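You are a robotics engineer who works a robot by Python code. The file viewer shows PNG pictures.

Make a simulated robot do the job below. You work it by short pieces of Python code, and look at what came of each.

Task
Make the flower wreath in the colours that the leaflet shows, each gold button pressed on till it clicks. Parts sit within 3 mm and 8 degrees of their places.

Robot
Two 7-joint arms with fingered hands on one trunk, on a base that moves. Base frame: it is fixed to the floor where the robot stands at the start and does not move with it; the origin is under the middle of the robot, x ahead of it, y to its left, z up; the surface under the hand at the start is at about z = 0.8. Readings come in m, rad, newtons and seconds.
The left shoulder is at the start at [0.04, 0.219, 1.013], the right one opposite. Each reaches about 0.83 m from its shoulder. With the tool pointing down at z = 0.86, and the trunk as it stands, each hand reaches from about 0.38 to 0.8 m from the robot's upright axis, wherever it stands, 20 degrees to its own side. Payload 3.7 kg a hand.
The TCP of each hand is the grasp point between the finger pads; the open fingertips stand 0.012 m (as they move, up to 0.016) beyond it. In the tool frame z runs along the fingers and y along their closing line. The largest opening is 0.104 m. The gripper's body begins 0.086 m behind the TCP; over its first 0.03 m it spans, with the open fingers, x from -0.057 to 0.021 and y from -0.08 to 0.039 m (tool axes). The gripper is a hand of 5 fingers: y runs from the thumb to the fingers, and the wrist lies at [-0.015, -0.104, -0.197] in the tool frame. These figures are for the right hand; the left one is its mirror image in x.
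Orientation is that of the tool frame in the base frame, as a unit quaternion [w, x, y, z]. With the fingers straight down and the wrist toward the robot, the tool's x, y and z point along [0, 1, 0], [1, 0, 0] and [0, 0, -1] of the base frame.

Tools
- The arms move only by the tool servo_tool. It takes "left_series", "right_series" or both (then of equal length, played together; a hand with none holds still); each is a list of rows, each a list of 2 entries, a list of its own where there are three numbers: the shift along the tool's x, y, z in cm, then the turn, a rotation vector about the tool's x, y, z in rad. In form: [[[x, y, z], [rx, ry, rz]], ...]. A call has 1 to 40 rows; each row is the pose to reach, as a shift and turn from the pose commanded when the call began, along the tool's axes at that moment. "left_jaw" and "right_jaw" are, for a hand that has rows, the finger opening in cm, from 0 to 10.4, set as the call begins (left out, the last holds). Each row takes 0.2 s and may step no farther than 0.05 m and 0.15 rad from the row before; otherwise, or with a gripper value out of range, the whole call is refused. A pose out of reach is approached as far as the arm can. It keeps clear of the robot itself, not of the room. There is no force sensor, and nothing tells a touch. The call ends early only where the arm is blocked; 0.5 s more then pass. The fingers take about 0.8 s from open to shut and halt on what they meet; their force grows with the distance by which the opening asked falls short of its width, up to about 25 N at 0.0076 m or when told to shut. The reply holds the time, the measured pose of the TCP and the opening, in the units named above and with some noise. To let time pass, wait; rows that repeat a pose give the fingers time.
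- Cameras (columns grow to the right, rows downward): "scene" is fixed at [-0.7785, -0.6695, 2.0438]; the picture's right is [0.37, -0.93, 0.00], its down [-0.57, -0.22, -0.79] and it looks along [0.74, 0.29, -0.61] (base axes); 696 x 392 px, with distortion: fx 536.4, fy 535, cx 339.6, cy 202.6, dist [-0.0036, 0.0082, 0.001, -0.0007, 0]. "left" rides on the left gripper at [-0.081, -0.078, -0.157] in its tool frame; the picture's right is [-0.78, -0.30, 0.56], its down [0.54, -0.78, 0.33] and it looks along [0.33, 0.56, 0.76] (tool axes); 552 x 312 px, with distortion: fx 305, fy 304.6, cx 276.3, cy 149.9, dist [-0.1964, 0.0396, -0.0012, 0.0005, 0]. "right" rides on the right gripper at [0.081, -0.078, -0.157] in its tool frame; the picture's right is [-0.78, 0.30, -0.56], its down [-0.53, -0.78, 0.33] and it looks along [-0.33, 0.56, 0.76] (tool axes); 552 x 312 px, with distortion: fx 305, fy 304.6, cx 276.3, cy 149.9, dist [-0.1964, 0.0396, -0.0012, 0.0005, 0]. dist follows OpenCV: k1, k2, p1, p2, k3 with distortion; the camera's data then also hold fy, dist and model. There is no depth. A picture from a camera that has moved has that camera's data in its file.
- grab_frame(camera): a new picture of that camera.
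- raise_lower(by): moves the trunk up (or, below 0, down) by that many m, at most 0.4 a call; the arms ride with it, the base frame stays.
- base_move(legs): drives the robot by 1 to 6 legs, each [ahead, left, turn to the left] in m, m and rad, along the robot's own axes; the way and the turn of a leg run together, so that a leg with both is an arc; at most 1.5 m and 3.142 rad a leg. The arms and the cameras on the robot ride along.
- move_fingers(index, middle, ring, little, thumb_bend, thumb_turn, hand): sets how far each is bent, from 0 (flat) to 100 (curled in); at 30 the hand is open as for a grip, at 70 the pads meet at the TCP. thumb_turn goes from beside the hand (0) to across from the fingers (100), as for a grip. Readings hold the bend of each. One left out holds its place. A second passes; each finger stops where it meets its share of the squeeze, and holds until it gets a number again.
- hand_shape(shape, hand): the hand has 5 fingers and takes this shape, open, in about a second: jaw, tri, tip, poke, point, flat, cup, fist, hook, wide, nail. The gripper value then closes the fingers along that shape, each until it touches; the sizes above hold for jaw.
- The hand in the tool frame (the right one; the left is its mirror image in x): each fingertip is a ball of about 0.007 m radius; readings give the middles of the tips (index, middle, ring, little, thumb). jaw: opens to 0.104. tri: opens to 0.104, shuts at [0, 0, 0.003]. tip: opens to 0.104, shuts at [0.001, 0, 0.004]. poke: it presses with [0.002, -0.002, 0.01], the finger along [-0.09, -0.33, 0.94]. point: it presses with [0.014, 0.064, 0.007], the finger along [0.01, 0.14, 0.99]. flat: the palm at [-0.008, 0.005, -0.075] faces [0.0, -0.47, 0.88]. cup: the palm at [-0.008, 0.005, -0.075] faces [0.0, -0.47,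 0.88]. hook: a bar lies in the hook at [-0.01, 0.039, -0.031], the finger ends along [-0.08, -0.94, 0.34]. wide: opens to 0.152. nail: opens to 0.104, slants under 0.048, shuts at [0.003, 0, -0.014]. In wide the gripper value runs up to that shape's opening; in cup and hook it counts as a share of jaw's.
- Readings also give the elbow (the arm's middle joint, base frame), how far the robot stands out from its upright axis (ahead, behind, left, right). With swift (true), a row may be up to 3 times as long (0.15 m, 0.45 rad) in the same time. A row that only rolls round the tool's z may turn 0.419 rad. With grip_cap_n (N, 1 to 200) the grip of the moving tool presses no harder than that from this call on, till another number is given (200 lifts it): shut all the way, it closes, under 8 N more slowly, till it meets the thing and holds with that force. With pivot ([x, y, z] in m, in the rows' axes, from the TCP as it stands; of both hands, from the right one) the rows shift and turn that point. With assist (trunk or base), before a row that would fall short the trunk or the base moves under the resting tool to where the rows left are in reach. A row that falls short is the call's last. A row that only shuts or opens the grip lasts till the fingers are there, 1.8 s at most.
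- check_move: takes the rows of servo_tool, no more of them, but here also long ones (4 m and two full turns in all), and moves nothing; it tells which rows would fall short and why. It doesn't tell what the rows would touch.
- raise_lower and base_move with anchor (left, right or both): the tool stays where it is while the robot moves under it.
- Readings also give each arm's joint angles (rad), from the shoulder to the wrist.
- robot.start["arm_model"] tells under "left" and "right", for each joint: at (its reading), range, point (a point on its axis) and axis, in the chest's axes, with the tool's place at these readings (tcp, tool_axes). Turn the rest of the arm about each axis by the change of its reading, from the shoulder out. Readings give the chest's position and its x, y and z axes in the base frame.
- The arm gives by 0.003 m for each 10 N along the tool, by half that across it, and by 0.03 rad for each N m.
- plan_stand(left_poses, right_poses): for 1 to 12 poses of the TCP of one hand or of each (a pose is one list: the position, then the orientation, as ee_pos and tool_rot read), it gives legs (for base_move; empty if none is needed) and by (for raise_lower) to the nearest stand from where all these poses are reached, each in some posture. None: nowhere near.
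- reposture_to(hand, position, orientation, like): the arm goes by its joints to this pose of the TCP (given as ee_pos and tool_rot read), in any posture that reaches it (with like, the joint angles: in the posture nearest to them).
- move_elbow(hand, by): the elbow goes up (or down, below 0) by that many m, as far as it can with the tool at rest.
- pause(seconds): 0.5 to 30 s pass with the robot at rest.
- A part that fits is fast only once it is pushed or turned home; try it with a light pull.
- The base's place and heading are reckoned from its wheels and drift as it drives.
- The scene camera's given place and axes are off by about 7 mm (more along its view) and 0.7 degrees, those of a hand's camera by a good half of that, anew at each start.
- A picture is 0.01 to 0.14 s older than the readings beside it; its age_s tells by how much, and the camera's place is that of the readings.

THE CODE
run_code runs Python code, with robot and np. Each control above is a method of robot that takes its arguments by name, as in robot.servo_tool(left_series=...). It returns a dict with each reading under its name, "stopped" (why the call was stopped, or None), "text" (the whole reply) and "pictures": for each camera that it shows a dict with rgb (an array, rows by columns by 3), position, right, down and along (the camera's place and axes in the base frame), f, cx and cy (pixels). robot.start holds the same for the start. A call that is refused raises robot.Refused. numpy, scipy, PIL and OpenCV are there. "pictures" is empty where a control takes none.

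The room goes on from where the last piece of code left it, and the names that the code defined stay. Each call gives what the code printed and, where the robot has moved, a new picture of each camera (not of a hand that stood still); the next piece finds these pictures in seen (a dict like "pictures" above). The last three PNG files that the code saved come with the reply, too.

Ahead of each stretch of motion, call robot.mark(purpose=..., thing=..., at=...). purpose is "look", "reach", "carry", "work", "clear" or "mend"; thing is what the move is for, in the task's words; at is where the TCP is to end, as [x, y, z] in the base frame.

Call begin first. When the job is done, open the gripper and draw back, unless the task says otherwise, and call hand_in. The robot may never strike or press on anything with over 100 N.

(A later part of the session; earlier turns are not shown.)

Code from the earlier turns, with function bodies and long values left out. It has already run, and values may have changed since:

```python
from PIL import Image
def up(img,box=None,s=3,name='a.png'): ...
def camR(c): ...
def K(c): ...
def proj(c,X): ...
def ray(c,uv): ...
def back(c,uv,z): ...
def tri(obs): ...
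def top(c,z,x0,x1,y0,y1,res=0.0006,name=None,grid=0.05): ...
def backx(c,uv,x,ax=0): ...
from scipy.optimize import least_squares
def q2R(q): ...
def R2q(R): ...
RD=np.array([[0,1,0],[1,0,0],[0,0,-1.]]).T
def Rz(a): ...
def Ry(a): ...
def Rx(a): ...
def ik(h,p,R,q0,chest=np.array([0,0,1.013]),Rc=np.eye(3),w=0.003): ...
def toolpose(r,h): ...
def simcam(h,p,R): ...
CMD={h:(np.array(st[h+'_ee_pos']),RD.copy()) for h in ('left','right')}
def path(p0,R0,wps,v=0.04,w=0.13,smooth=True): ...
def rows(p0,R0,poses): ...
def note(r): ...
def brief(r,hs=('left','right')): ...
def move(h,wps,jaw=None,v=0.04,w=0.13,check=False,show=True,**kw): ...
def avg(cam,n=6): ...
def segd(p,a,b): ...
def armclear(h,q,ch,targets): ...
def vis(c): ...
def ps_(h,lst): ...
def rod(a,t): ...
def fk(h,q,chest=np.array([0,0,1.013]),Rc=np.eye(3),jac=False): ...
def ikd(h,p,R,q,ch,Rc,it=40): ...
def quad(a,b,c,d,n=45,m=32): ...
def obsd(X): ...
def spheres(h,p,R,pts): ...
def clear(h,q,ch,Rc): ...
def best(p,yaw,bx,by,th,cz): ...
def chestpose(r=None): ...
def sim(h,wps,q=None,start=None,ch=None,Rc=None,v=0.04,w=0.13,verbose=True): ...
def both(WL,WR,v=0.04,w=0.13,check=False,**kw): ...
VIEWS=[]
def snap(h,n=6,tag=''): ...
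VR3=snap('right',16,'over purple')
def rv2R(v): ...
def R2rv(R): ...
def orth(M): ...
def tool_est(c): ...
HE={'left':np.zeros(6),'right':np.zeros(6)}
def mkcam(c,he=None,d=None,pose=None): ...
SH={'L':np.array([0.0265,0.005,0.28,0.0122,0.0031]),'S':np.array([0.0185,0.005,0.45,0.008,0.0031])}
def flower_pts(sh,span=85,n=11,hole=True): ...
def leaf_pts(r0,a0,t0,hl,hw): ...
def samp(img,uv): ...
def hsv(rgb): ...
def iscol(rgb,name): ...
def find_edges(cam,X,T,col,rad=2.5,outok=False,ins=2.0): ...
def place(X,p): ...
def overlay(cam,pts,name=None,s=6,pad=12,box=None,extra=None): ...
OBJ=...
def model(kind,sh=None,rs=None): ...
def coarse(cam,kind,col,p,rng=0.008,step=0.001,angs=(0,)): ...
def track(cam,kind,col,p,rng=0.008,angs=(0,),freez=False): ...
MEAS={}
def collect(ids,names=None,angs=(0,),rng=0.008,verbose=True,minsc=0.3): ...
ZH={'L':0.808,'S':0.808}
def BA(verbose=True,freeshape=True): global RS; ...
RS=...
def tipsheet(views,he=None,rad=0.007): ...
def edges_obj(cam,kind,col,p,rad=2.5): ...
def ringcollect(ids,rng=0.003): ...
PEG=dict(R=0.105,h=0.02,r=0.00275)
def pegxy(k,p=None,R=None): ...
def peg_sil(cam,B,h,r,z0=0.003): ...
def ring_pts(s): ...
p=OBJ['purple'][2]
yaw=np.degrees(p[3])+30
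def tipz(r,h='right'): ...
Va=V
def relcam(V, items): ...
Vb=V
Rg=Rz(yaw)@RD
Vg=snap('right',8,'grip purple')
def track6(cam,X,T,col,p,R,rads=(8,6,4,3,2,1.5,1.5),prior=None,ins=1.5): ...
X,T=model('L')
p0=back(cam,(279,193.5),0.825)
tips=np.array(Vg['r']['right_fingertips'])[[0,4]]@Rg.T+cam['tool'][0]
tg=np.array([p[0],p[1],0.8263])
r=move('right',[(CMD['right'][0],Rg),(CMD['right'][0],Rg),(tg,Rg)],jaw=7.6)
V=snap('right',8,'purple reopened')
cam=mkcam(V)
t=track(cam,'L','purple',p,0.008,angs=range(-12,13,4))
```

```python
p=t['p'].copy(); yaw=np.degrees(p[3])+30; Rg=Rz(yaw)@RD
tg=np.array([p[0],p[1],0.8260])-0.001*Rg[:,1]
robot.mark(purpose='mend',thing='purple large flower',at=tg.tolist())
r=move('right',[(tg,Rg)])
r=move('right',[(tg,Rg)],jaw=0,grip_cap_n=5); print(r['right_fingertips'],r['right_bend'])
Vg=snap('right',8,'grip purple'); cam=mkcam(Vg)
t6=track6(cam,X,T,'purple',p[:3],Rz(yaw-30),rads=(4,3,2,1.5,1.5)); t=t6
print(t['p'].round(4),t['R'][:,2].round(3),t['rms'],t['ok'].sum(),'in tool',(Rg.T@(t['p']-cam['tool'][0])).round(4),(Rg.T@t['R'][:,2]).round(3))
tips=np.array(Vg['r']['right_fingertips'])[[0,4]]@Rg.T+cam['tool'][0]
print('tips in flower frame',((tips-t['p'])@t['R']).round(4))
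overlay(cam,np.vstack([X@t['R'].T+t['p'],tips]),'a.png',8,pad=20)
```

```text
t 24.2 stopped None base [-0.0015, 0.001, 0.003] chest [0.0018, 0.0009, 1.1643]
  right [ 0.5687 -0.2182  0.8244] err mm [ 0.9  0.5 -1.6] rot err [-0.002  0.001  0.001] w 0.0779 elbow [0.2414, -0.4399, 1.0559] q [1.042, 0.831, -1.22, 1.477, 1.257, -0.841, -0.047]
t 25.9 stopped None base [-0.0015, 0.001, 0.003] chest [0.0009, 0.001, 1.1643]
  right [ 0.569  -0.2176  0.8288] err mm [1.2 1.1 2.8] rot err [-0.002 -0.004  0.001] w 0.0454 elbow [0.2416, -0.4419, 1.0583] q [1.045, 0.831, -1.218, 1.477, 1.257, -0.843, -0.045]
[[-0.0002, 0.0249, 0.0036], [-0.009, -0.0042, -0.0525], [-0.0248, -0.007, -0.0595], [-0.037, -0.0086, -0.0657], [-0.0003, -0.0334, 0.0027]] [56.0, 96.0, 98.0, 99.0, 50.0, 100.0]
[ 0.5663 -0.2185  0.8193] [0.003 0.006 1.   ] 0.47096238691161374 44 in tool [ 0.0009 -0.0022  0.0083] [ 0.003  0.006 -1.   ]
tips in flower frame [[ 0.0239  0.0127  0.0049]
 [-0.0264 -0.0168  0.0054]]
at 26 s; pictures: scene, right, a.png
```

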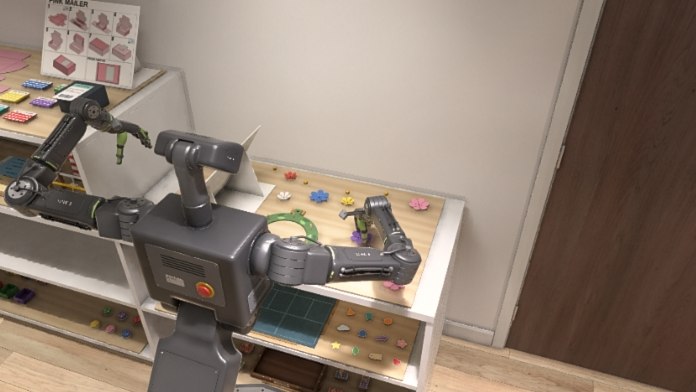

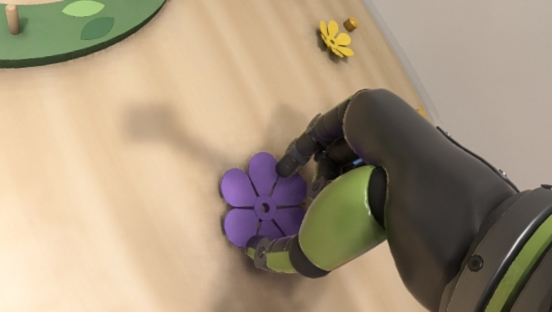

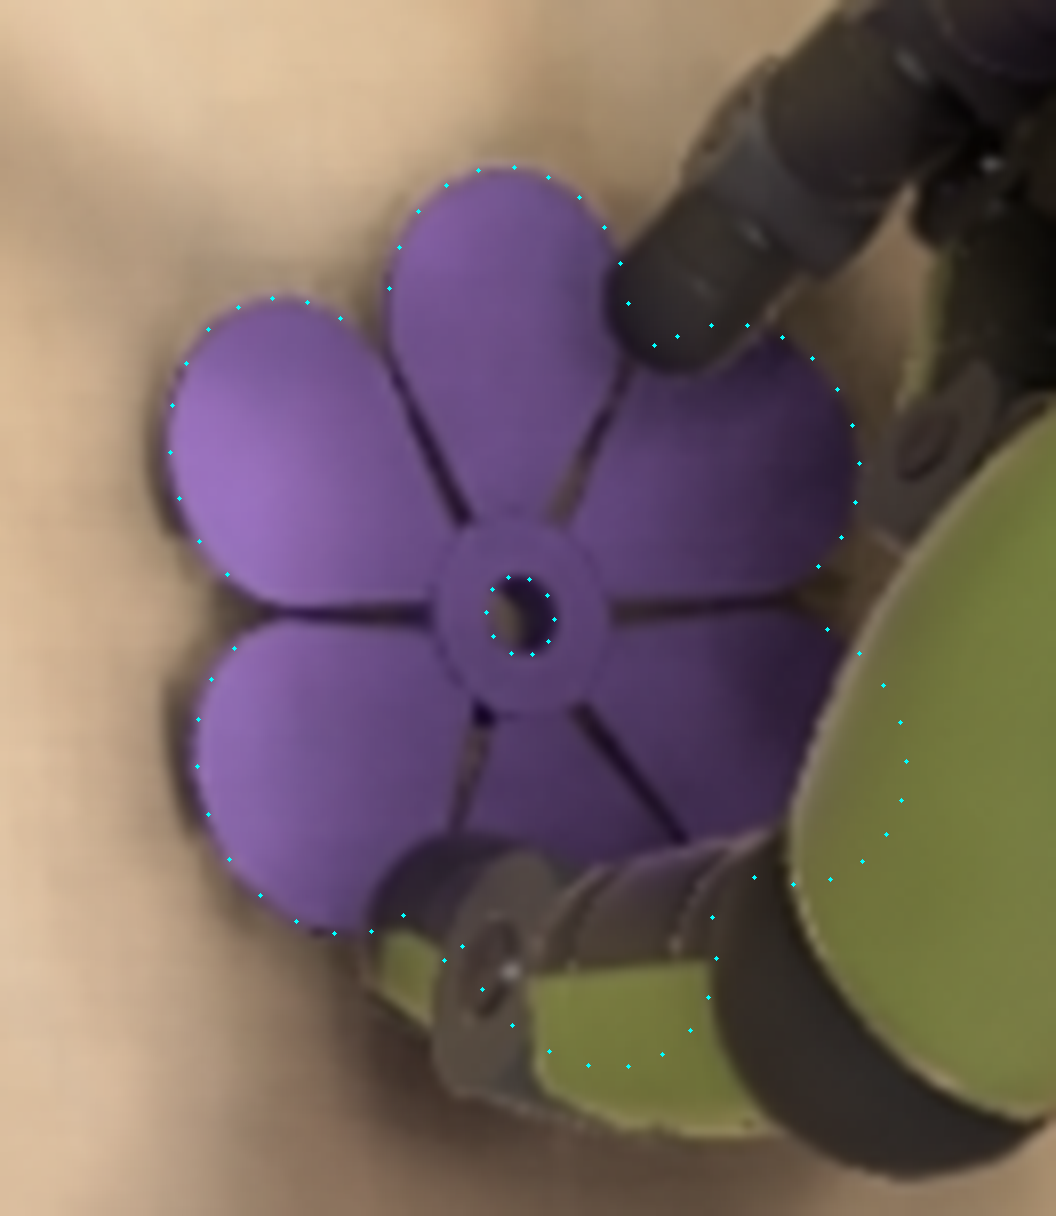

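```python
import inspect
ZC=[0.8128,0.0007]
def BA(verbose=True):
    global RS
    ids=sorted({k[0] for k in MEAS}); names=sorted({k[1] for k in MEAS})
    x0=[];idx={}
    def add(k,v): v=np.atleast_1d(v); idx[k]=slice(len(x0),len(x0)+len(v)); x0.extend(v)
    for h in HE: add(h,HE[h])
    add('RS',RS); add('L',SH['L']); add('S',SH['S']); add('zL',ZH['L']); add('zS',ZH['S'])
    for n in names: add(n,OBJ[n][2])
    for i in ids: add(i,VIEWS[i].get('d',np.zeros(6)))
    x0=np.array(x0); keys=list(MEAS)
    def pose(x,n):
        p=x[idx[n]].copy()
        if OBJ[n][0]!='R' and len(OBJ[n])<4: p[2]=x[idx['z'+OBJ[n][0]]][0]
        return p
    def blocks(x):
        Ms={'R':ring_pts(x[idx['RS']])[0],'L':flower_pts(x[idx['L']])[0],'S':flower_pts(x[idx['S']])[0]}
        cams={i:mkcam(VIEWS[i],x[idx[VIEWS[i]['h']]],x[idx[i]]) for i in ids}; out=[]
        for i,n in keys:
            t=MEAS[i,n]; ok=t['ok']; r=((proj(cams[i],place(Ms[OBJ[n][0]][ok],pose(x,n)))-t['e'][ok])*t['n'][ok]).sum(1)
            r=r/np.sqrt(np.sqrt(1+(r/0.4)**2))
            out.append((r/0.8,[VIEWS[i]['h'],i,n]+(['RS'] if OBJ[n][0]=='R' else [OBJ[n][0],'z'+OBJ[n][0]])))
        for i in ids: out.append((x[idx[i]]/(np.r_[[0.0006]*3,[0.0015]*3]*VIEWS[i].get('loose',np.ones(6))),[i]))
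        for h in HE: out.append((x[idx[h]]/np.r_[[0.004]*3,[0.006]*3],[h]))
        out.append(((x[idx['zL']]-ZC[0])/ZC[1],['zL']))
        out.append(((x-x0)*1.0,None))
        return out
    B=blocks(x0); m=sum(len(b[0]) for b in B); S=np.zeros((m,len(x0)),bool); k=0
    for r,dep in B:
        if dep is None: S[k:k+len(r),:]=np.eye(len(x0))
        else:
            for d in dep: S[k:k+len(r),idx[d]]=1
        k+=len(r)
    from scipy.optimize._numdiff import approx_derivative,group_columns
    from scipy.sparse import csr_matrix
    S=csr_matrix(S); gr=group_columns(S); fun=lambda x:np.concatenate([b[0] for b in blocks(x)]); x=x0.copy()
    for it in range(8):
        r=fun(x); J=approx_derivative(fun,x,method='2-point',abs_step=1e-7,sparsity=(S,gr)).toarray()
        Hh=J.T@J; dx=-np.linalg.solve(Hh,J.T@r); x=x+dx
        if np.abs(dx).max()<2e-5: break
    sd=np.sqrt(np.diag(np.linalg.inv(Hh)))
    for h in HE: HE[h]=x[idx[h]]
    RS=x[idx['RS']]
    for k in 'LS': SH[k]=x[idx[k]]; ZH[k]=x[idx['z'+k]][0]
    for n in names: OBJ[n][2]=pose(x,n)
    for i in ids: VIEWS[i]['d']=x[idx[i]]
    if verbose:
        for h in HE: print(h,(HE[h]*1000).round(1),'+-',(sd[idx[h]]*1000).round(1))
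        print('RS',RS.round(4)); print('SH',SH['L'].round(4),SH['S'].round(4),ZH,sd[idx['zL']].round(4))
        print({n:OBJ[n][2][:3].round(4).tolist()+[round(float(np.degrees(OBJ[n][2][3])),1)] for n in names})
        print('chi2',np.sum(fun(x)**2),'view d',np.std([x[idx[i]] for i in ids],0).round(4))
ids=[Va['id'],Vb['id'],Vb['id']+1]
collect(ids,['purple','yelS'],rng=0.003); ringcollect(ids,0.002)
ZC=[0.8128,0.1]; BA(); ZC=[0.8128,0.0007]; BA()
Image.fromarray(tipsheet([VIEWS[3],VR3,Vg,VIEWS[2]])).save('a.png')
```

```text
11 purple [ 0.5607 -0.2215] 5.1 47 0.42 0.64
11 yelS [ 0.7421 -0.1021] -0.0 62 0.38 0.6
12 purple [ 0.5611 -0.2213] 5.0 44 0.33 0.63
12 yelS [ 0.7429 -0.1019] -0.0 59 0.31 0.6
13 purple [ 0.5607 -0.2206] 4.9 43 0.39 0.62
13 yelS [ 0.7417 -0.1014] -0.0 62 0.29 0.6
left [-1.1  4.6  3.6 -2.8 -0.8  0.9] +- [1.4 1.3 2.4 2.2 2.1 2.8]
right [ 3.1 -5.9 -6.8 -1.2 -4.9 -0.1] +- [1.2 1.2 2.4 1.4 1.2 2.7]
RS [0.0837 0.125  0.0959 0.0012 1.361  0.0151 0.007  0.1138 0.4488 1.7767 0.0159 0.0071]
SH [0.0257 0.0039 0.2224 0.0123 0.0035] [0.0185 0.0043 0.4277 0.0079 0.0027] {'L': np.float64(0.8192265841081655), 'S': np.float64(0.8186481108724691)} [0.0024]
{'blueA': [0.7336, 0.0095, 0.8192, 12.1], 'blueB': [0.6907, -0.2081, 0.8192, -13.6], 'org': [0.6256, 0.4867, 0.8186, 18.7], 'pinkA': [0.8237, -0.358, 0.8192, -3.5], 'pinkB': [0.4037, -0.389, 0.8192, 19.1], 'purple': [0.561, -0.2219, 0.8192, 4.9], 'redA': [0.8182, 0.1712, 0.8186, 31.7], 'redB': [0.5456, 0.4622, 0.8186, -22.0], 'ring': [0.4786, 0.0405, 0.8212, 2.3], 'whA': [0.685, 0.1348, 0.8186, -9.4], 'whB': [0.4521, 0.4798, 0.8186, 13.9], 'yelL': [0.8284, 0.4253, 0.8192, 28.7], 'yelS': [0.7434, -0.1024, 0.8186, -0.1]}
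chi2 265.71500648765317 view d [0.0003 0.0002 0.0002 0.0003 0.0004 0.0002]
left [-1.4  3.9  8.3 -2.4 -1.2  0.5] +- [1.4 1.3 1.5 2.2 2.1 2.8]
right [ 3.  -6.7 -1.9 -1.3 -5.4 -0.4] +- [1.2 1.1 1.3 1.4 1.2 2.7]
RS [0.0837 0.125  0.0959 0.0012 1.361  0.0151 0.007  0.1138 0.4488 1.7767 0.0159 0.0071]
SH [0.0257 0.0049 0.2224 0.0123 0.0031] [0.0185 0.0043 0.4282 0.0079 0.0027] {'L': np.float64(0.8132517437887221), 'S': np.float64(0.8136931986085824)} [0.0007]
{'blueA': [0.733, 0.0091, 0.8133, 12.1], 'blueB': [0.6902, -0.2086, 0.8133, -13.6], 'org': [0.6247, 0.4861, 0.8137, 18.7], 'pinkA': [0.8234, -0.3585, 0.8133, -3.4], 'pinkB': [0.4032, -0.3896, 0.8133, 19.1], 'purple': [0.5604, -0.2224, 0.8133, 5.0], 'redA': [0.8175, 0.1709, 0.8137, 31.7], 'redB': [0.5448, 0.4615, 0.8137, -22.0], 'ring': [0.4779, 0.04, 0.8162, 2.3], 'whA': [0.6844, 0.1344, 0.8137, -9.3], 'whB': [0.4513, 0.4791, 0.8137, 13.9], 'yelL': [0.8276, 0.4248, 0.8133, 28.7], 'yelS': [0.7429, -0.1028, 0.8137, -0.0]}
chi2 271.8305796286994 view d [0.0003 0.0003 0.0002 0.0005 0.0005 0.0002]
at 26 s; pictures: a.png
```

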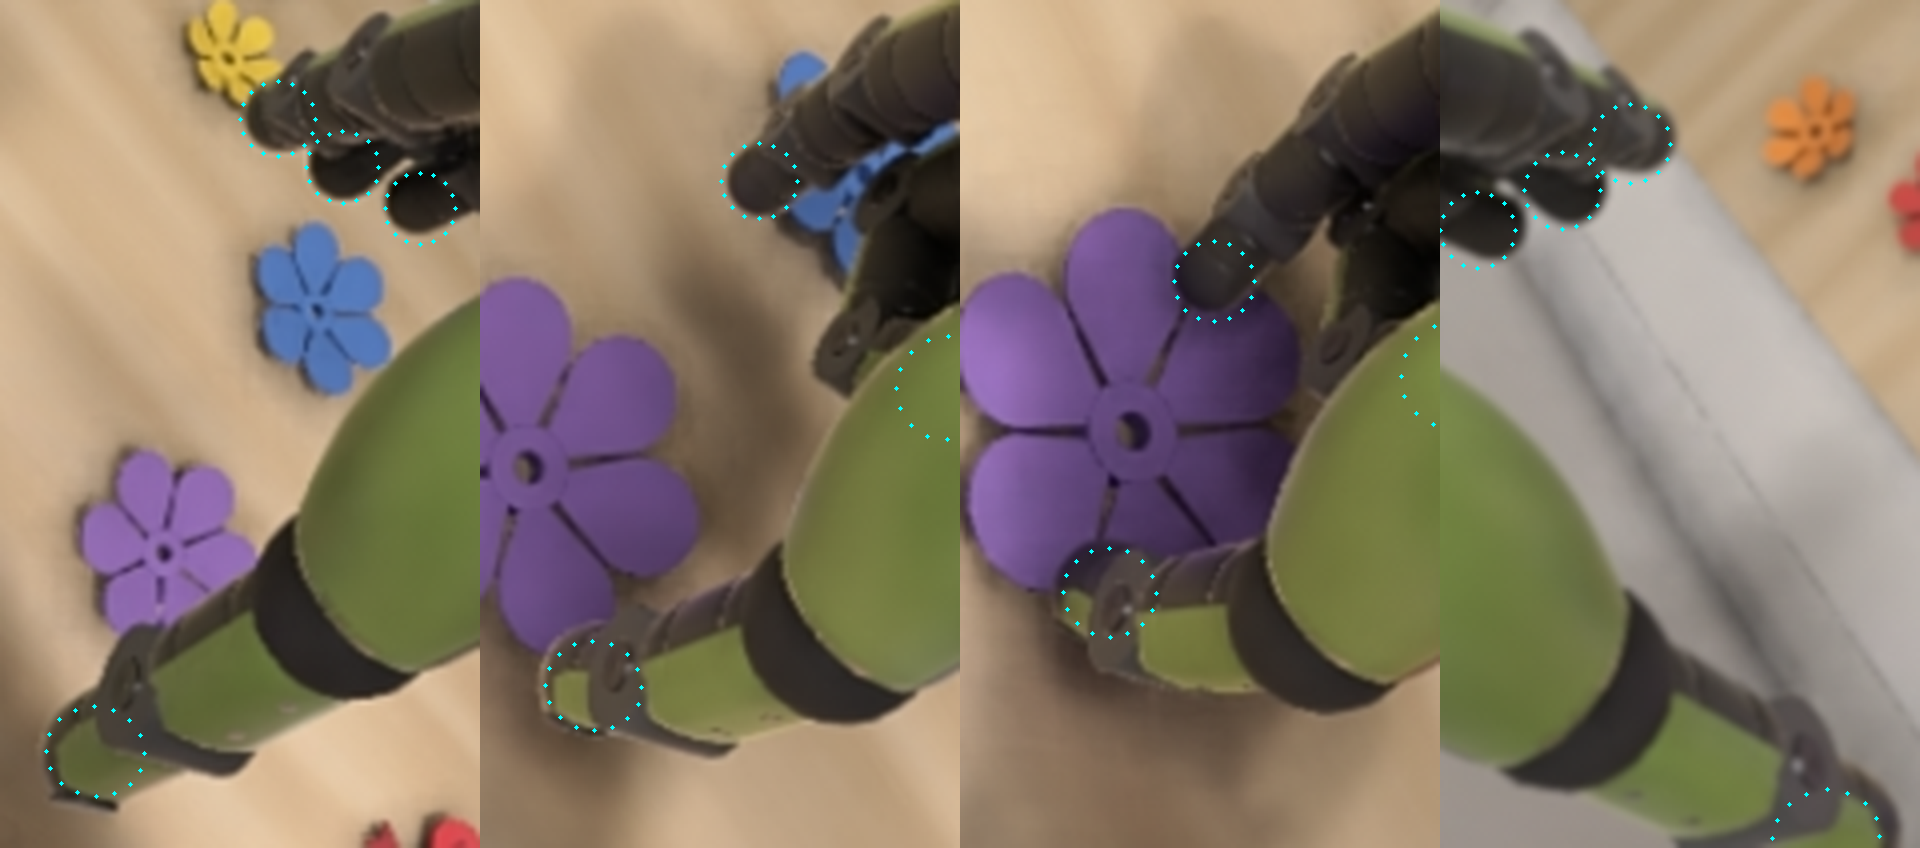

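```python
X,T=model('L')
cam=mkcam(Vg); t=track(cam,'L','purple',np.r_[0.566,-0.219,ZH['L'],np.radians(6)],0.004); p=t['p']; print(p,np.degrees(p[3]))
yaw=np.degrees(p[3])+30; Rg=Rz(yaw)@RD
tg=np.array([p[0],p[1],0.8208])+0.0005*Rg[:,1]
robot.mark(purpose='mend',thing='purple large flower',at=tg.tolist())
c0=CMD['right'][0]
r=move('right',[(c0+[0,0,0.002],Rg),(np.r_[tg[:2],0.828],Rg),(np.r_[tg[:2],0.826],Rg),(tg,Rg)],jaw=7.0); print(r['right_fingertips'],r['right_bend'])
V=snap('right',8,'purple reopened'); cam=mkcam(V)
t=track(cam,'L','purple',p,0.006,angs=range(-12,13,4)); print(t['p'],np.degrees(t['p'][3]),t['rms'],t['ok'].sum(),cam['tool'][0])
def tips_in(V,p,R):
    cam=mkcam(V); pt,Rt=cam['tool']; tips=np.array(V['r'][V['h']+'_fingertips'])[[0,4]]@Rt.T+pt
    q=(tips-p)@R; return [(round(float(np.hypot(*a[:2])),4),round(float(np.degrees(np.arctan2(a[1],a[0]))%60),1),round(float(a[2]),4)) for a in q]
print(tips_in(V,t['p'][:3],Rz(np.degrees(t['p'][3]))))
overlay(cam,place(X,t['p']),'a.png',6,pad=35)
```

```text
[ 0.56629079 -0.21970999  0.8132519   0.10113048] 5.794349735519385
t 27.1 stopped None base [-0.0015, 0.001, 0.003] chest [0.0014, 0.0008, 1.1643]
  right [ 0.567  -0.2195  0.8207] err mm [ 0.3 -0.1 -0.1] rot err [-0.002  0.001 -0.004] w 0.071 elbow [0.2378, -0.4411, 1.0527] q [1.03, 0.833, -1.22, 1.478, 1.243, -0.829, -0.033]
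[[0.0, 0.0413, 0.0044], [-0.0078, -0.004, -0.0464], [-0.0247, -0.0067, -0.056], [-0.0377, -0.0078, -0.062], [0.0002, -0.0432, 0.0027]] [43.0, 93.0, 95.0, 96.0, 42.0, 100.0]
[ 0.56630838 -0.22032488  0.81325206  0.089589  ] 5.133071832528871 0.3636083567617493 44 [ 0.56681427 -0.21933296  0.8202626 ]
[(0.0423, 31.3, 0.0026), (0.0422, 29.6, 0.0044)]
at 27 s; pictures: scene, right, a.png
```

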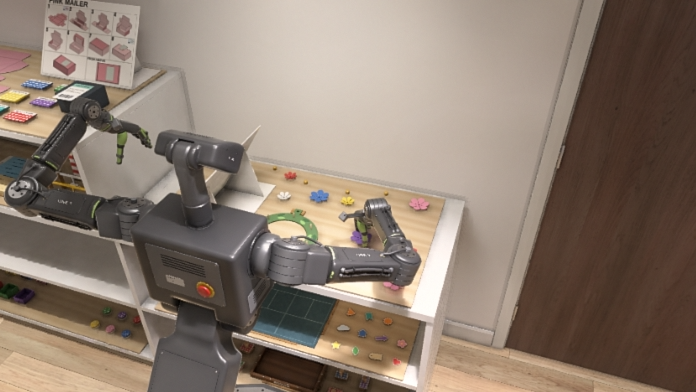

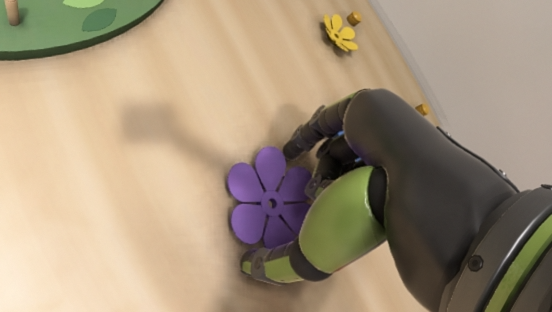

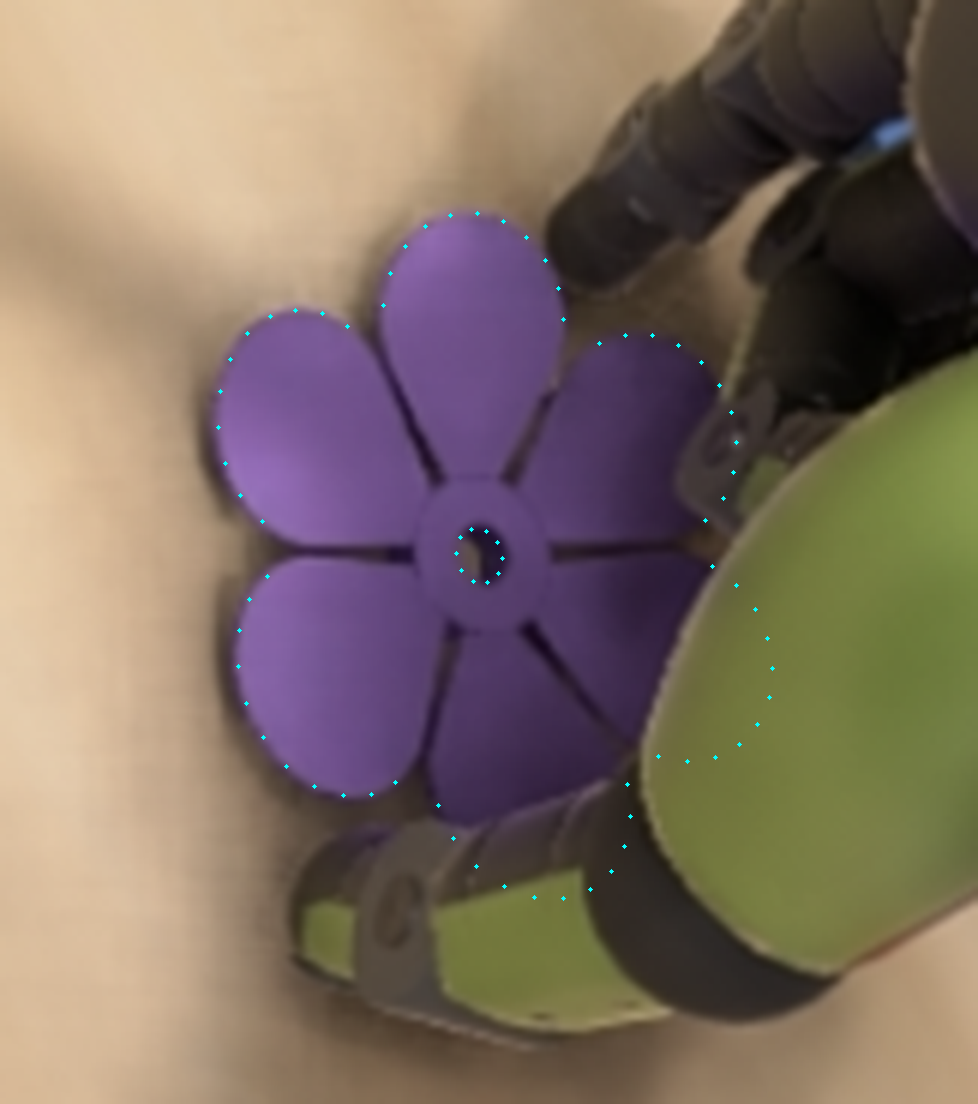

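```python
p=t['p']; yaw=np.degrees(p[3])+30; Rg=Rz(yaw)@Ry(-2)@RD
tg=np.array([p[0],p[1],0.8221])+0.0005*Rg[:,1]
r=move('right',[(tg,Rg)])
r=move('right',[(tg,Rg)],jaw=0,grip_cap_n=2.5); print(r['right_fingertips'],r['right_bend'])
def inhand(V,kind,col,p0,R0,show=True,rads=(5,4,3,2,1.5,1.5)):
    cam=mkcam(V); X,T=model(kind); pt,Rt=cam['tool']
    t=track6(cam,X,T,col,p0,R0,rads=rads)
    if t is None: print('lost'); return None
    t['pt']=Rt.T@(t['p']-pt); t['Rt']=Rt.T@t['R']
    print('world',t['p'].round(4),'axis',t['R'][:,2].round(3),'ang',round(np.degrees(np.arctan2(t['R'][1,0],t['R'][0,0])),1),'rms',round(t['rms'],2),t['ok'].sum(),'in tool',t['pt'].round(4),'tips',tips_in(V,t['p'],t['R']))
    if show: overlay(cam,X@t['R'].T+t['p'],'a.png',7,pad=25)
    return t
Vg=snap('right',8,'grip purple'); t6=inhand(Vg,'L','purple',p[:3],Rz(yaw-30))
```

```text
t 27.8 stopped None base [-0.0015, 0.001, 0.003] chest [0.0014, 0.0008, 1.1643]
  right [ 0.5665 -0.2202  0.8211] err mm [-0.2 -0.2 -1. ] rot err [-0.003  0.001  0.002] w 0.071 elbow [0.2327, -0.4452, 1.0503] q [1.012, 0.853, -1.21, 1.501, 1.229, -0.792, -0.019]
t 29.1 stopped None base [-0.0015, 0.001, 0.003] chest [0.0013, 0.0008, 1.1643]
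  right [ 0.5665 -0.2197  0.8214] err mm [-0.2  0.3 -0.7] rot err [-0.001  0.001  0.002] w 0.0555 elbow [0.2327, -0.4452, 1.0503] q [1.012, 0.852, -1.21, 1.503, 1.229, -0.794, -0.019]
[[0.0002, 0.0335, 0.0036], [-0.0083, -0.0043, -0.0503], [-0.0261, -0.0065, -0.0585], [-0.0358, -0.0083, -0.0649], [0.0005, -0.0381, 0.0037]] [50.0, 95.0, 97.0, 98.0, 47.0, 100.0]
world [ 0.5667 -0.2202  0.8137] axis [0.01 0.   1.  ] ang 4.1 rms 0.51 41 in tool [-0.0004 -0.0011  0.0085] tips [(0.0343, 32.2, 0.0063), (0.0372, 29.6, 0.0033)]
at 29 s; pictures: scene, right, a.png
```

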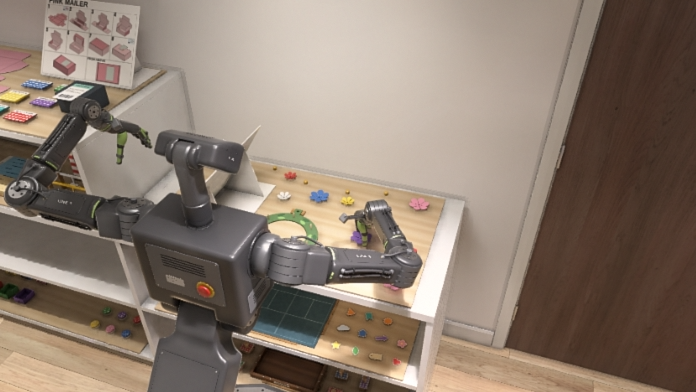

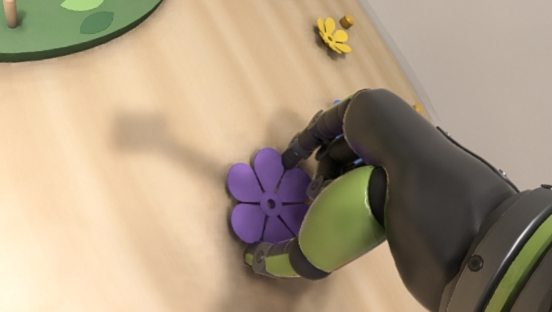

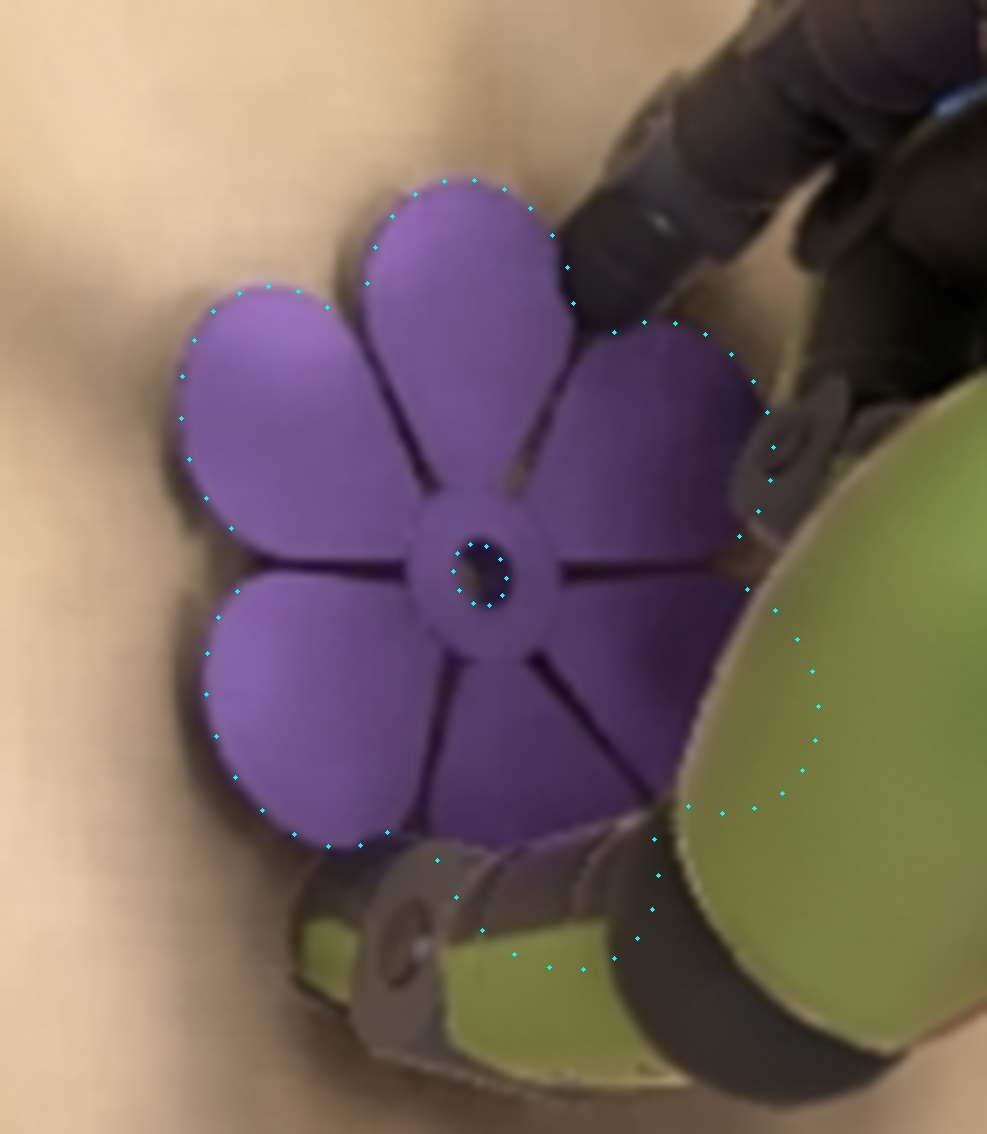

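```python
P3=pegxy(3); print(P3)
robot.mark(purpose='carry',thing='purple large flower',at=[P3[0],P3[1],0.835])
r=move('right',[(tg+[0,0,0.016],Rg,0.008),(tg+[-0.01,0.015,0.05],Rg,0.02)]); print(r['right_fingertips'],r['right_bend'])
V=snap('right',8,'lifted purple'); pt,Rt=mkcam(V)['tool']
t7=inhand(V,'L','purple',pt+Rt@t6['pt'],Rt@t6['Rt'])
# peg geometry from the free views
def pegfit(ids):
    E=[]
    for i in ids:
        cam=mkcam(VIEWS[i],d=VIEWS[i]['d'])
        for k in range(7):
            Xp,Tp=peg_sil(cam,pegxy(k),PEG['h'],PEG['r']); ok,e,n=find_edges(cam,Xp,Tp,'any',1.5,True)
            u=proj(cam,Xp); cout=iscol(samp(cam['rgb'],e+2*n),'green')|iscol(samp(cam['rgb'],e-2*n),'green'); ok&=cout
            if ok.sum()>8: E.append((cam,k,ok,e,n))
    def f(x):
        rp=OBJ['ring'][2]+[0,0,0,x[3]]
        return np.concatenate([((proj(cam,peg_sil(cam,pegxy(k,rp,x[0]),x[1],x[2])[0])-e)*n).sum(1)[ok] for cam,k,ok,e,n in E])
    s=least_squares(f,[PEG['R'],PEG['h'],PEG['r'],0],loss='soft_l1',f_scale=0.3,x_scale=1e-3); print(len(E),s.x.round(5),np.sqrt(np.mean(s.fun**2)))
    return s.x
PEG['h']=0.021;PEG['r']=0.003
x=pegfit([3,4,6,9,11,12,13])
```

```text
[0.38152688 0.0816526  0.81619624]
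t 30.4 stopped None base [-0.0015, 0.001, 0.003] chest [0.0009, 0.0022, 1.1609]
  right [ 0.556  -0.2044  0.8712] err mm [-0.7  0.6 -0.9] rot err [-0.004 -0.    -0.001] w 0.0555 elbow [0.2367, -0.4523, 1.0699] q [1.103, 0.888, -1.216, 1.632, 1.215, -0.892, 0.101]
[[0.0002, 0.0335, 0.0036], [-0.0074, -0.0038, -0.0509], [-0.0241, -0.0069, -0.0592], [-0.0373, -0.0082, -0.0639], [0.0005, -0.0381, 0.0037]] [49.0, 96.0, 97.0, 99.0, 47.0, 100.0]
world [ 0.5549 -0.2052  0.8646] axis [0.024 0.019 1.   ] ang 3.7 rms 0.46 42 in tool [ 0.0003 -0.0019  0.0069] tips [(0.0351, 31.3, 0.0055), (0.0363, 31.0, 0.0009)]
19 [ 0.1049   0.02113  0.00247 -0.00046] 0.4595273013708937
at 30 s; pictures: scene, right, a.png
```

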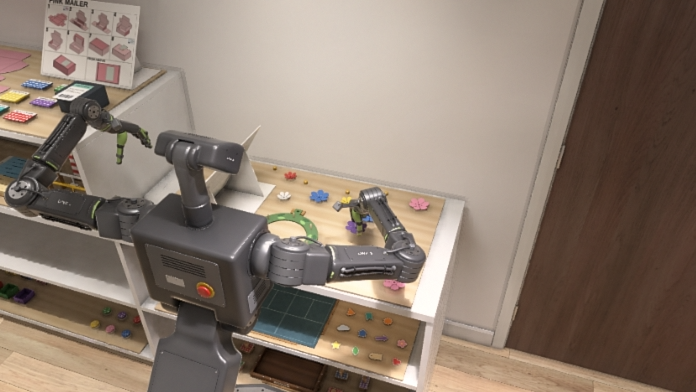

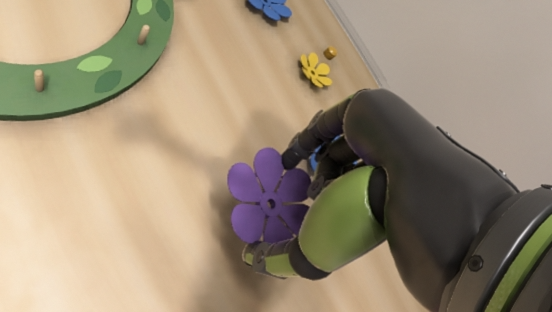

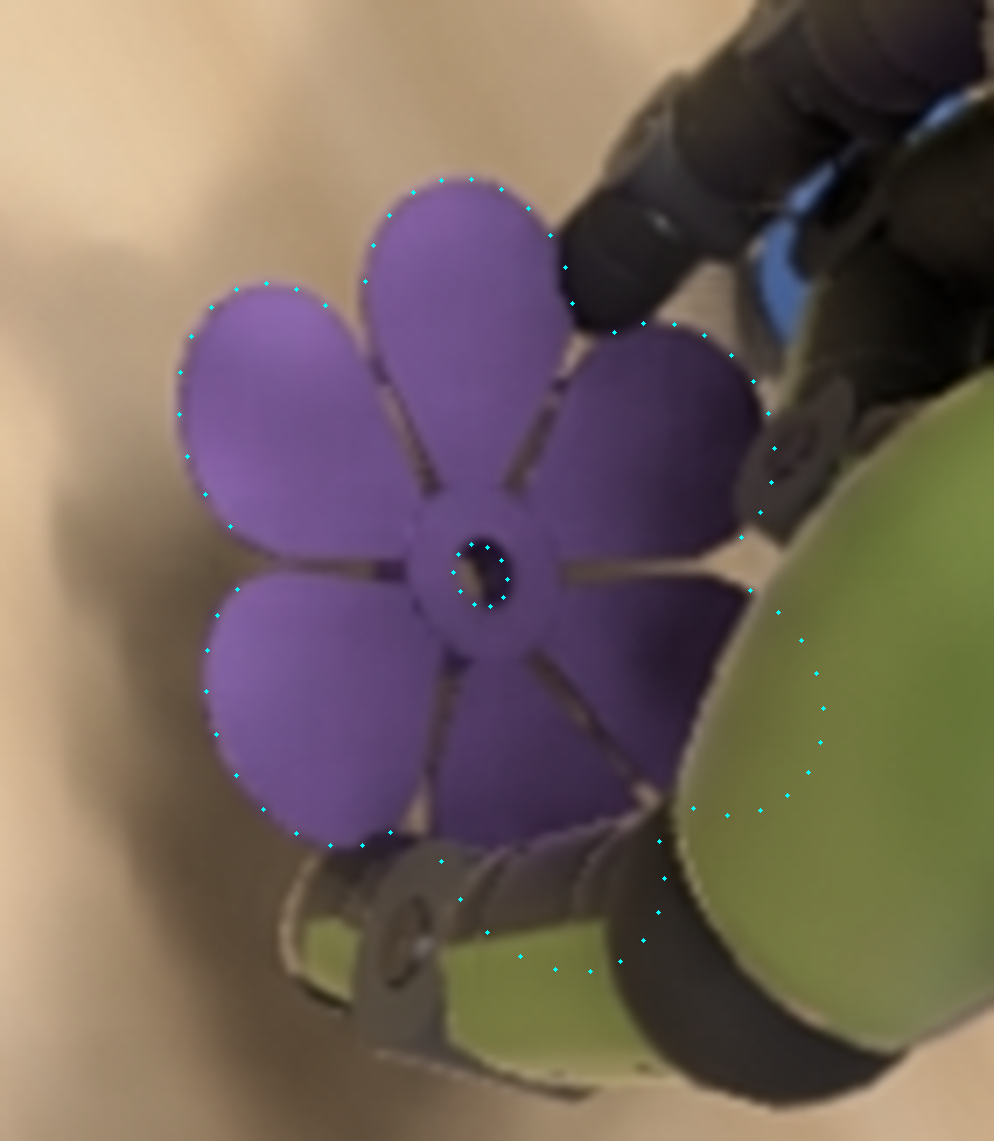

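```python
PEG.update(R=0.105,h=0.0211,r=0.0027)
def relcam(V,items,sxy=0.004,sz=0.0008,srot=0.002,rng=0.003,verbose=True,syaw=None):
    D0=np.zeros(6) if 'd0' not in V else V['d0']; d=D0.copy()
    for it in range(2):
        cam=mkcam(V,d=d); D=[]
        for nm in items:
            k,col,pp=OBJ[nm][:3]; Xm=model(k)[0]; uv=proj(cam,place(Xm,pp)); v=place(Xm,pp)-cam['position']
            inv=(uv[:,0]>3)&(uv[:,0]<548)&(uv[:,1]>3)&(uv[:,1]<308)&((v@cam['along'])/np.linalg.norm(v,axis=1)>0.6)
            if inv.sum()<15: continue
            if it==0:
                t=track(cam,k,col,pp,rng)
                if t is None or t['rms']>0.9 or np.linalg.norm(t['p'][:2]-pp[:2])>rng*1.5+0.002: continue
            else:
                ok,e,n=edges_obj(cam,k,col,pp,1.5); t=dict(ok=ok&inv,e=e,n=n)
                if t['ok'].sum()<12: continue
            D.append((Xm[t['ok']],pp,t,nm))
        if not D: print('no landmarks'); return mkcam(V)['tool'],np.zeros(6)
        def f(d):
            c=mkcam(V,d=d)
            rr=np.concatenate([((proj(c,place(X,pp))-t['e'][t['ok']])*t['n'][t['ok']]).sum(1) for X,pp,t,_ in D])
            return np.r_[rr/np.sqrt(np.sqrt(1+(rr/0.4)**2))/0.7,(d-D0)/[sxy,sxy,sz,srot,srot,syaw or srot]]
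        s=least_squares(f,d,x_scale=1e-3); d=s.x
    V['d']=d
    if verbose: print('  landmarks',[(nm,len(X)) for X,_,_,nm in D],'rms',round(0.7*np.sqrt(np.mean(s.fun[:-6]**2)),2),'d',(d*1000).round(1))
    return mkcam(V,d=d)['tool'],d
def holdpose(V,kind,col,p,items):
    """part still standing on the table in the closed pinch"""
    (pt,Rt),d=relcam(V,items) if items else (mkcam(V)['tool'],np.zeros(6))
    t=track(mkcam(V,d=d),kind,col,p,0.003)
    return dict(pt=Rt.T@(t['p'][:3]-pt),Rt=Rt.T@Rz(np.degrees(t['p'][3])),kind=kind,col=col,t=t)
HOLD=holdpose(Vg,'L','purple',p,['ring','yelS']); print(HOLD['pt'],HOLD['t']['rms'])
def toolfor(H,P,ang):
    R=Rz(ang)@H['Rt'].T; return np.array(P)-R@H['pt'],R
def partang(H,yaw):
    """part angle (ring angle + k*60) whose tool yaw is nearest to yaw"""
    a0=np.degrees(OBJ['ring'][2][3]); bst=None
    for k in range(-6,7):
        R=Rz(a0+60*k)@H['Rt'].T; y=np.degrees(np.arctan2(R[1,1],R[0,1]))
        if bst is None or abs(y-yaw)<bst[0]: bst=(abs(y-yaw),a0+60*k)
    return bst[1]
ZT=OBJ['ring'][2][2]+PEG['h']
ang=partang(HOLD,32); ph,Rh=toolfor(HOLD,[P3[0],P3[1],ZT+0.005+0.007],ang); print(ph,ang)
W=[(ph+[0.02,-0.03,0.02],Rh),(ph,Rh,0.02)]
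sim('right',W); 
robot.mark(purpose='carry',thing='purple large flower',at=(ph-[0,0,0.026]).tolist())
r=move('right',W)
def check_over(k,H,items,name='a.png',n=8):
    V=snap(H.get('h','right'),n,'over peg%d'%k); (pt,Rt),d=relcam(V,items); cam=mkcam(V,d=d)
    X,T=model(H['kind']); p0=pt+Rt@H['pt']; R0=Rt@H['Rt']
    t=track6(cam,X,T,H['col'],p0,R0,rads=(3,2,1.5),prior=lambda p,R:np.r_[(p[2]-p0[2])/0.0002,R2rv(R@R0.T)[:2]/0.01])
    e=t['p']-pegxy(k); e0=p0-pegxy(k)
    print('  hub-peg mm',(e*1000).round(2),'(as gripped',(e0*1000).round(2),') axis',t['R'][:,2].round(3),'ang',round((np.degrees(np.arctan2(t['R'][1,0],t['R'][0,0])-OBJ['ring'][2][3])+30)%60-30,1),'rms',round(t['rms'],2),t['ok'].sum())
    if name: overlay(cam,np.vstack([X@t['R'].T+t['p'],place(model('R')[0],OBJ['ring'][2])]+[peg_sil(cam,pegxy(j),PEG['h'],PEG['r'])[0] for j in range(7)]),name,3,box=(0,0,552,312))
    return V,e,t
V,e,t=check_over(3,HOLD,['ring'])
```

```text
landmarks [('ring', 15), ('yelS', 61)] rms 0.28 d [-1.  -0.6 -0.3 -0.5  1.1 -0.2]
[-0.0005984  -0.00090667  0.00864142] 0.4917719803098855
[0.38171957 0.08250186 0.85796203] 2.340511919996791
right err 0.0 {'leaf': 0.131, 'wall': 0.315, 'box': 0.511, 'body': 0.083, 'table': 0.12, 'cam': 0.059} q [ 1.01  0.26 -1.42  2.01  0.49 -1.44  1.05] elbow [ 0.305 -0.28   1.   ]
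t 33.0 stopped None base [-0.0015, 0.001, 0.003] chest [0.0008, 0.0039, 1.1631]
  right [0.3818 0.0837 0.8569] err mm [ 0.1  1.2 -1.1] rot err [-0.003 -0.001 -0.002] w 0.0551 elbow [0.3044, -0.2798, 0.9966] q [0.998, 0.255, -1.415, 2.012, 0.471, -1.45, 1.04]
  landmarks [('ring', 66)] rms 0.24 d [-0.8 -0.4 -1.  -0.8  0.7 -0.1]
  hub-peg mm [-0.02  0.06 31.89] (as gripped [-0.03 -0.04 31.89] ) axis [0.004 0.005 1.   ] ang -0.1 rms 0.32 35
at 33 s; pictures: scene, right, a.png
```

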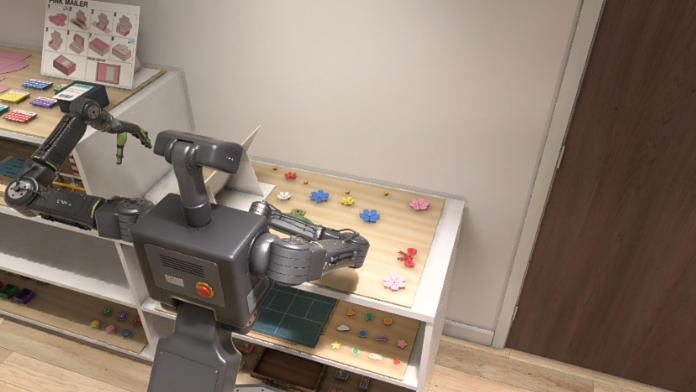

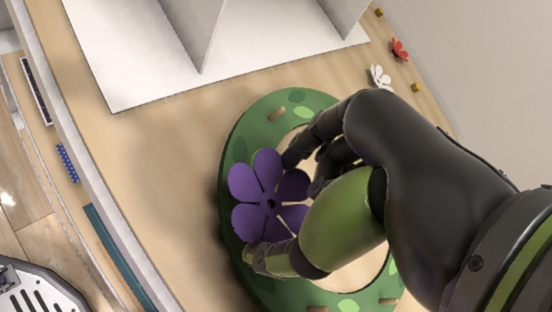

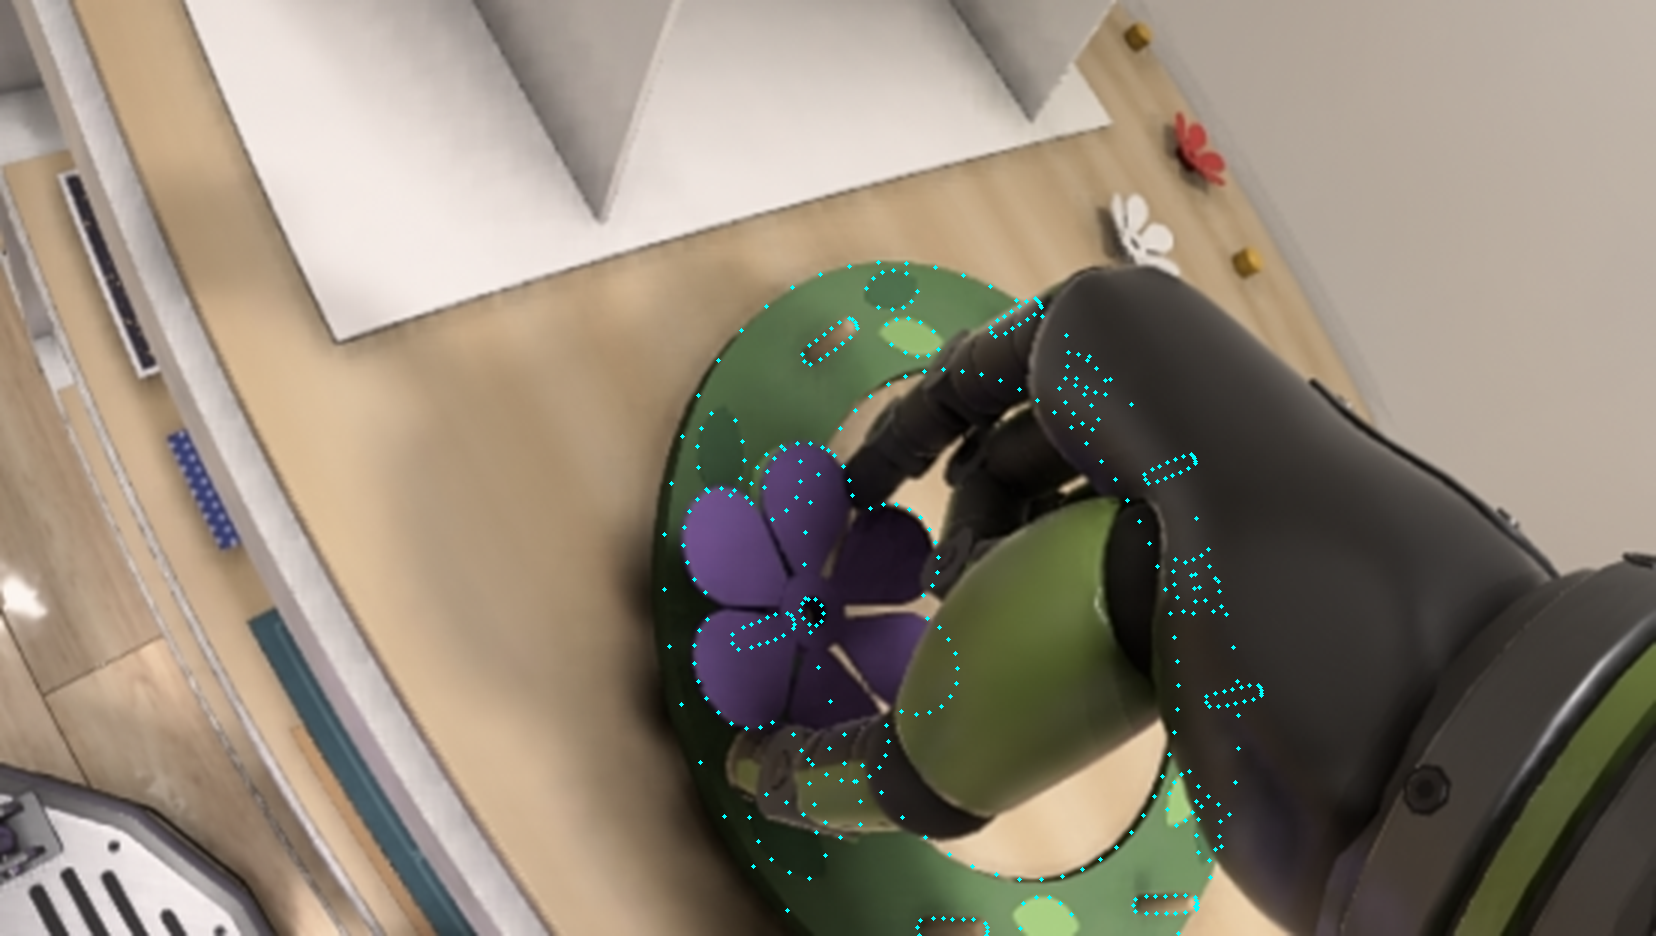

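```python
c0,R0=CMD['right']
r=move('right',[(c0+[-e[0],-e[1],-0.013],R0,0.005)])
V,e,t=check_over(3,HOLD,['ring'],name=None)
up(V['rgb'],(210,130,330,280),7,'a.png')
```

```text
t 34.1 stopped None base [-0.0015, 0.001, 0.003] chest [0.0008, 0.0034, 1.1631]
  right [0.3824 0.0831 0.8449] err mm [ 0.7  0.7 -0.1] rot err [-0.003 -0.001  0.001] w 0.0487 elbow [0.2989, -0.2827, 0.9914] q [0.976, 0.262, -1.431, 2.0, 0.445, -1.422, 1.038]
  landmarks [('ring', 60)] rms 0.25 d [-0.2 -0.9 -0.3  0.9  0.1 -1.4]
Traceback (most recent call last):
  File "code38", line 4, in <module>
    V,e,t=check_over(3,HOLD,['ring'],name=None)
          ~~~~~~~~~~^^^^^^^^^^^^^^^^^^^^^^^^^^^
  File "code37", line 52, in check_over
    e=t['p']-pegxy(k); e0=p0-pegxy(k)
      ~^^^^^
TypeError: 'NoneType' object is not subscriptable
at 34 s; pictures: scene, right
```

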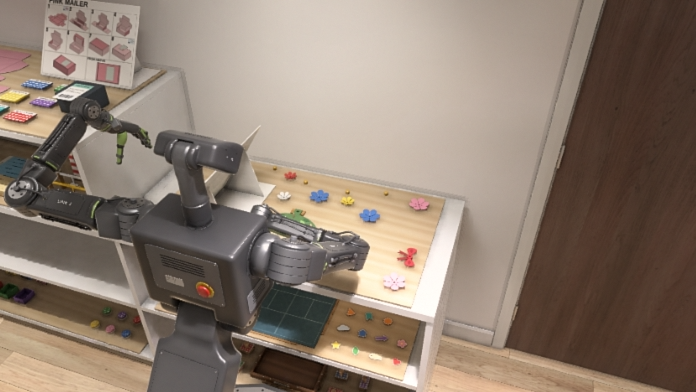

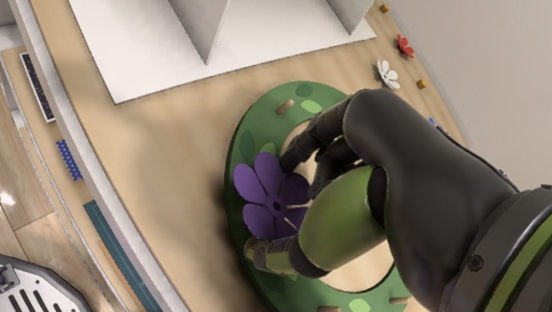

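```python
V=snap('right',16,'purple on peg?'); (pt,Rt),d=relcam(V,['ring']); cam=mkcam(V,d=d)
def bright(img,g=0.6): return (255*(img/255.)**g).astype(np.uint8)
print(V['r']['right_fingertips'])
cb=dict(cam); cb['rgb']=bright(cam['rgb'])
up(cb['rgb'],(215,135,325,275),8,'a.png')
X,T=model('L'); p0=back(cam,(276.5,205.5),0.84)
for ax in ([0,0,0],[0.25,0,0],[-0.25,0,0],[0,0.25,0],[0,-0.25,0]):
    t=track6(cam,X,T,'purple',p0,rv2R(Rt@np.array(ax,float))@Rt@HOLD['Rt'])
    if t: print(((t['p']-pegxy(3))*1000).round(1),t['R'][:,2].round(2),(Rt.T@t['R'][:,2]).round(2),round(t['rms'],2),t['ok'].sum()); tb=t if (ax==[0,0,0] or t['ok'].sum()/t['rms']>tb['ok'].sum()/tb['rms']) else tb
overlay(cb,np.vstack([X@tb['R'].T+tb['p'],peg_sil(cam,pegxy(3),PEG['h'],PEG['r'])[0]]),'b.png',8,box=(215,135,325,275))
```

```text
landmarks [('ring', 63)] rms 0.25 d [-0.2 -0.9 -0.3  0.9  0.1 -1.5]
[[0.001, 0.0288, 0.0041], [-0.0081, -0.0038, -0.0515], [-0.0247, -0.0062, -0.0601], [-0.0373, -0.0082, -0.0639], [-0.0001, -0.0343, 0.0029]]
[-2.1 -2.1 23.9] [0.25 0.1  0.96] [-0.06  0.3  -0.95] 0.54 36
[-2.1 -2.1 23.9] [0.25 0.1  0.96] [-0.06  0.3  -0.95] 0.54 36
[  0.5   2.4 -18.2] [ 0.53 -0.33  0.78] [-0.57  0.28 -0.77] 0.57 13
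[-2.1 -2.1 23.9] [0.25 0.1  0.96] [-0.06  0.3  -0.95] 0.54 36
[-2.1 -2.1 23.9] [0.25 0.1  0.96] [-0.06  0.3  -0.95] 0.54 36
at 34 s; pictures: a.png, b.png
```

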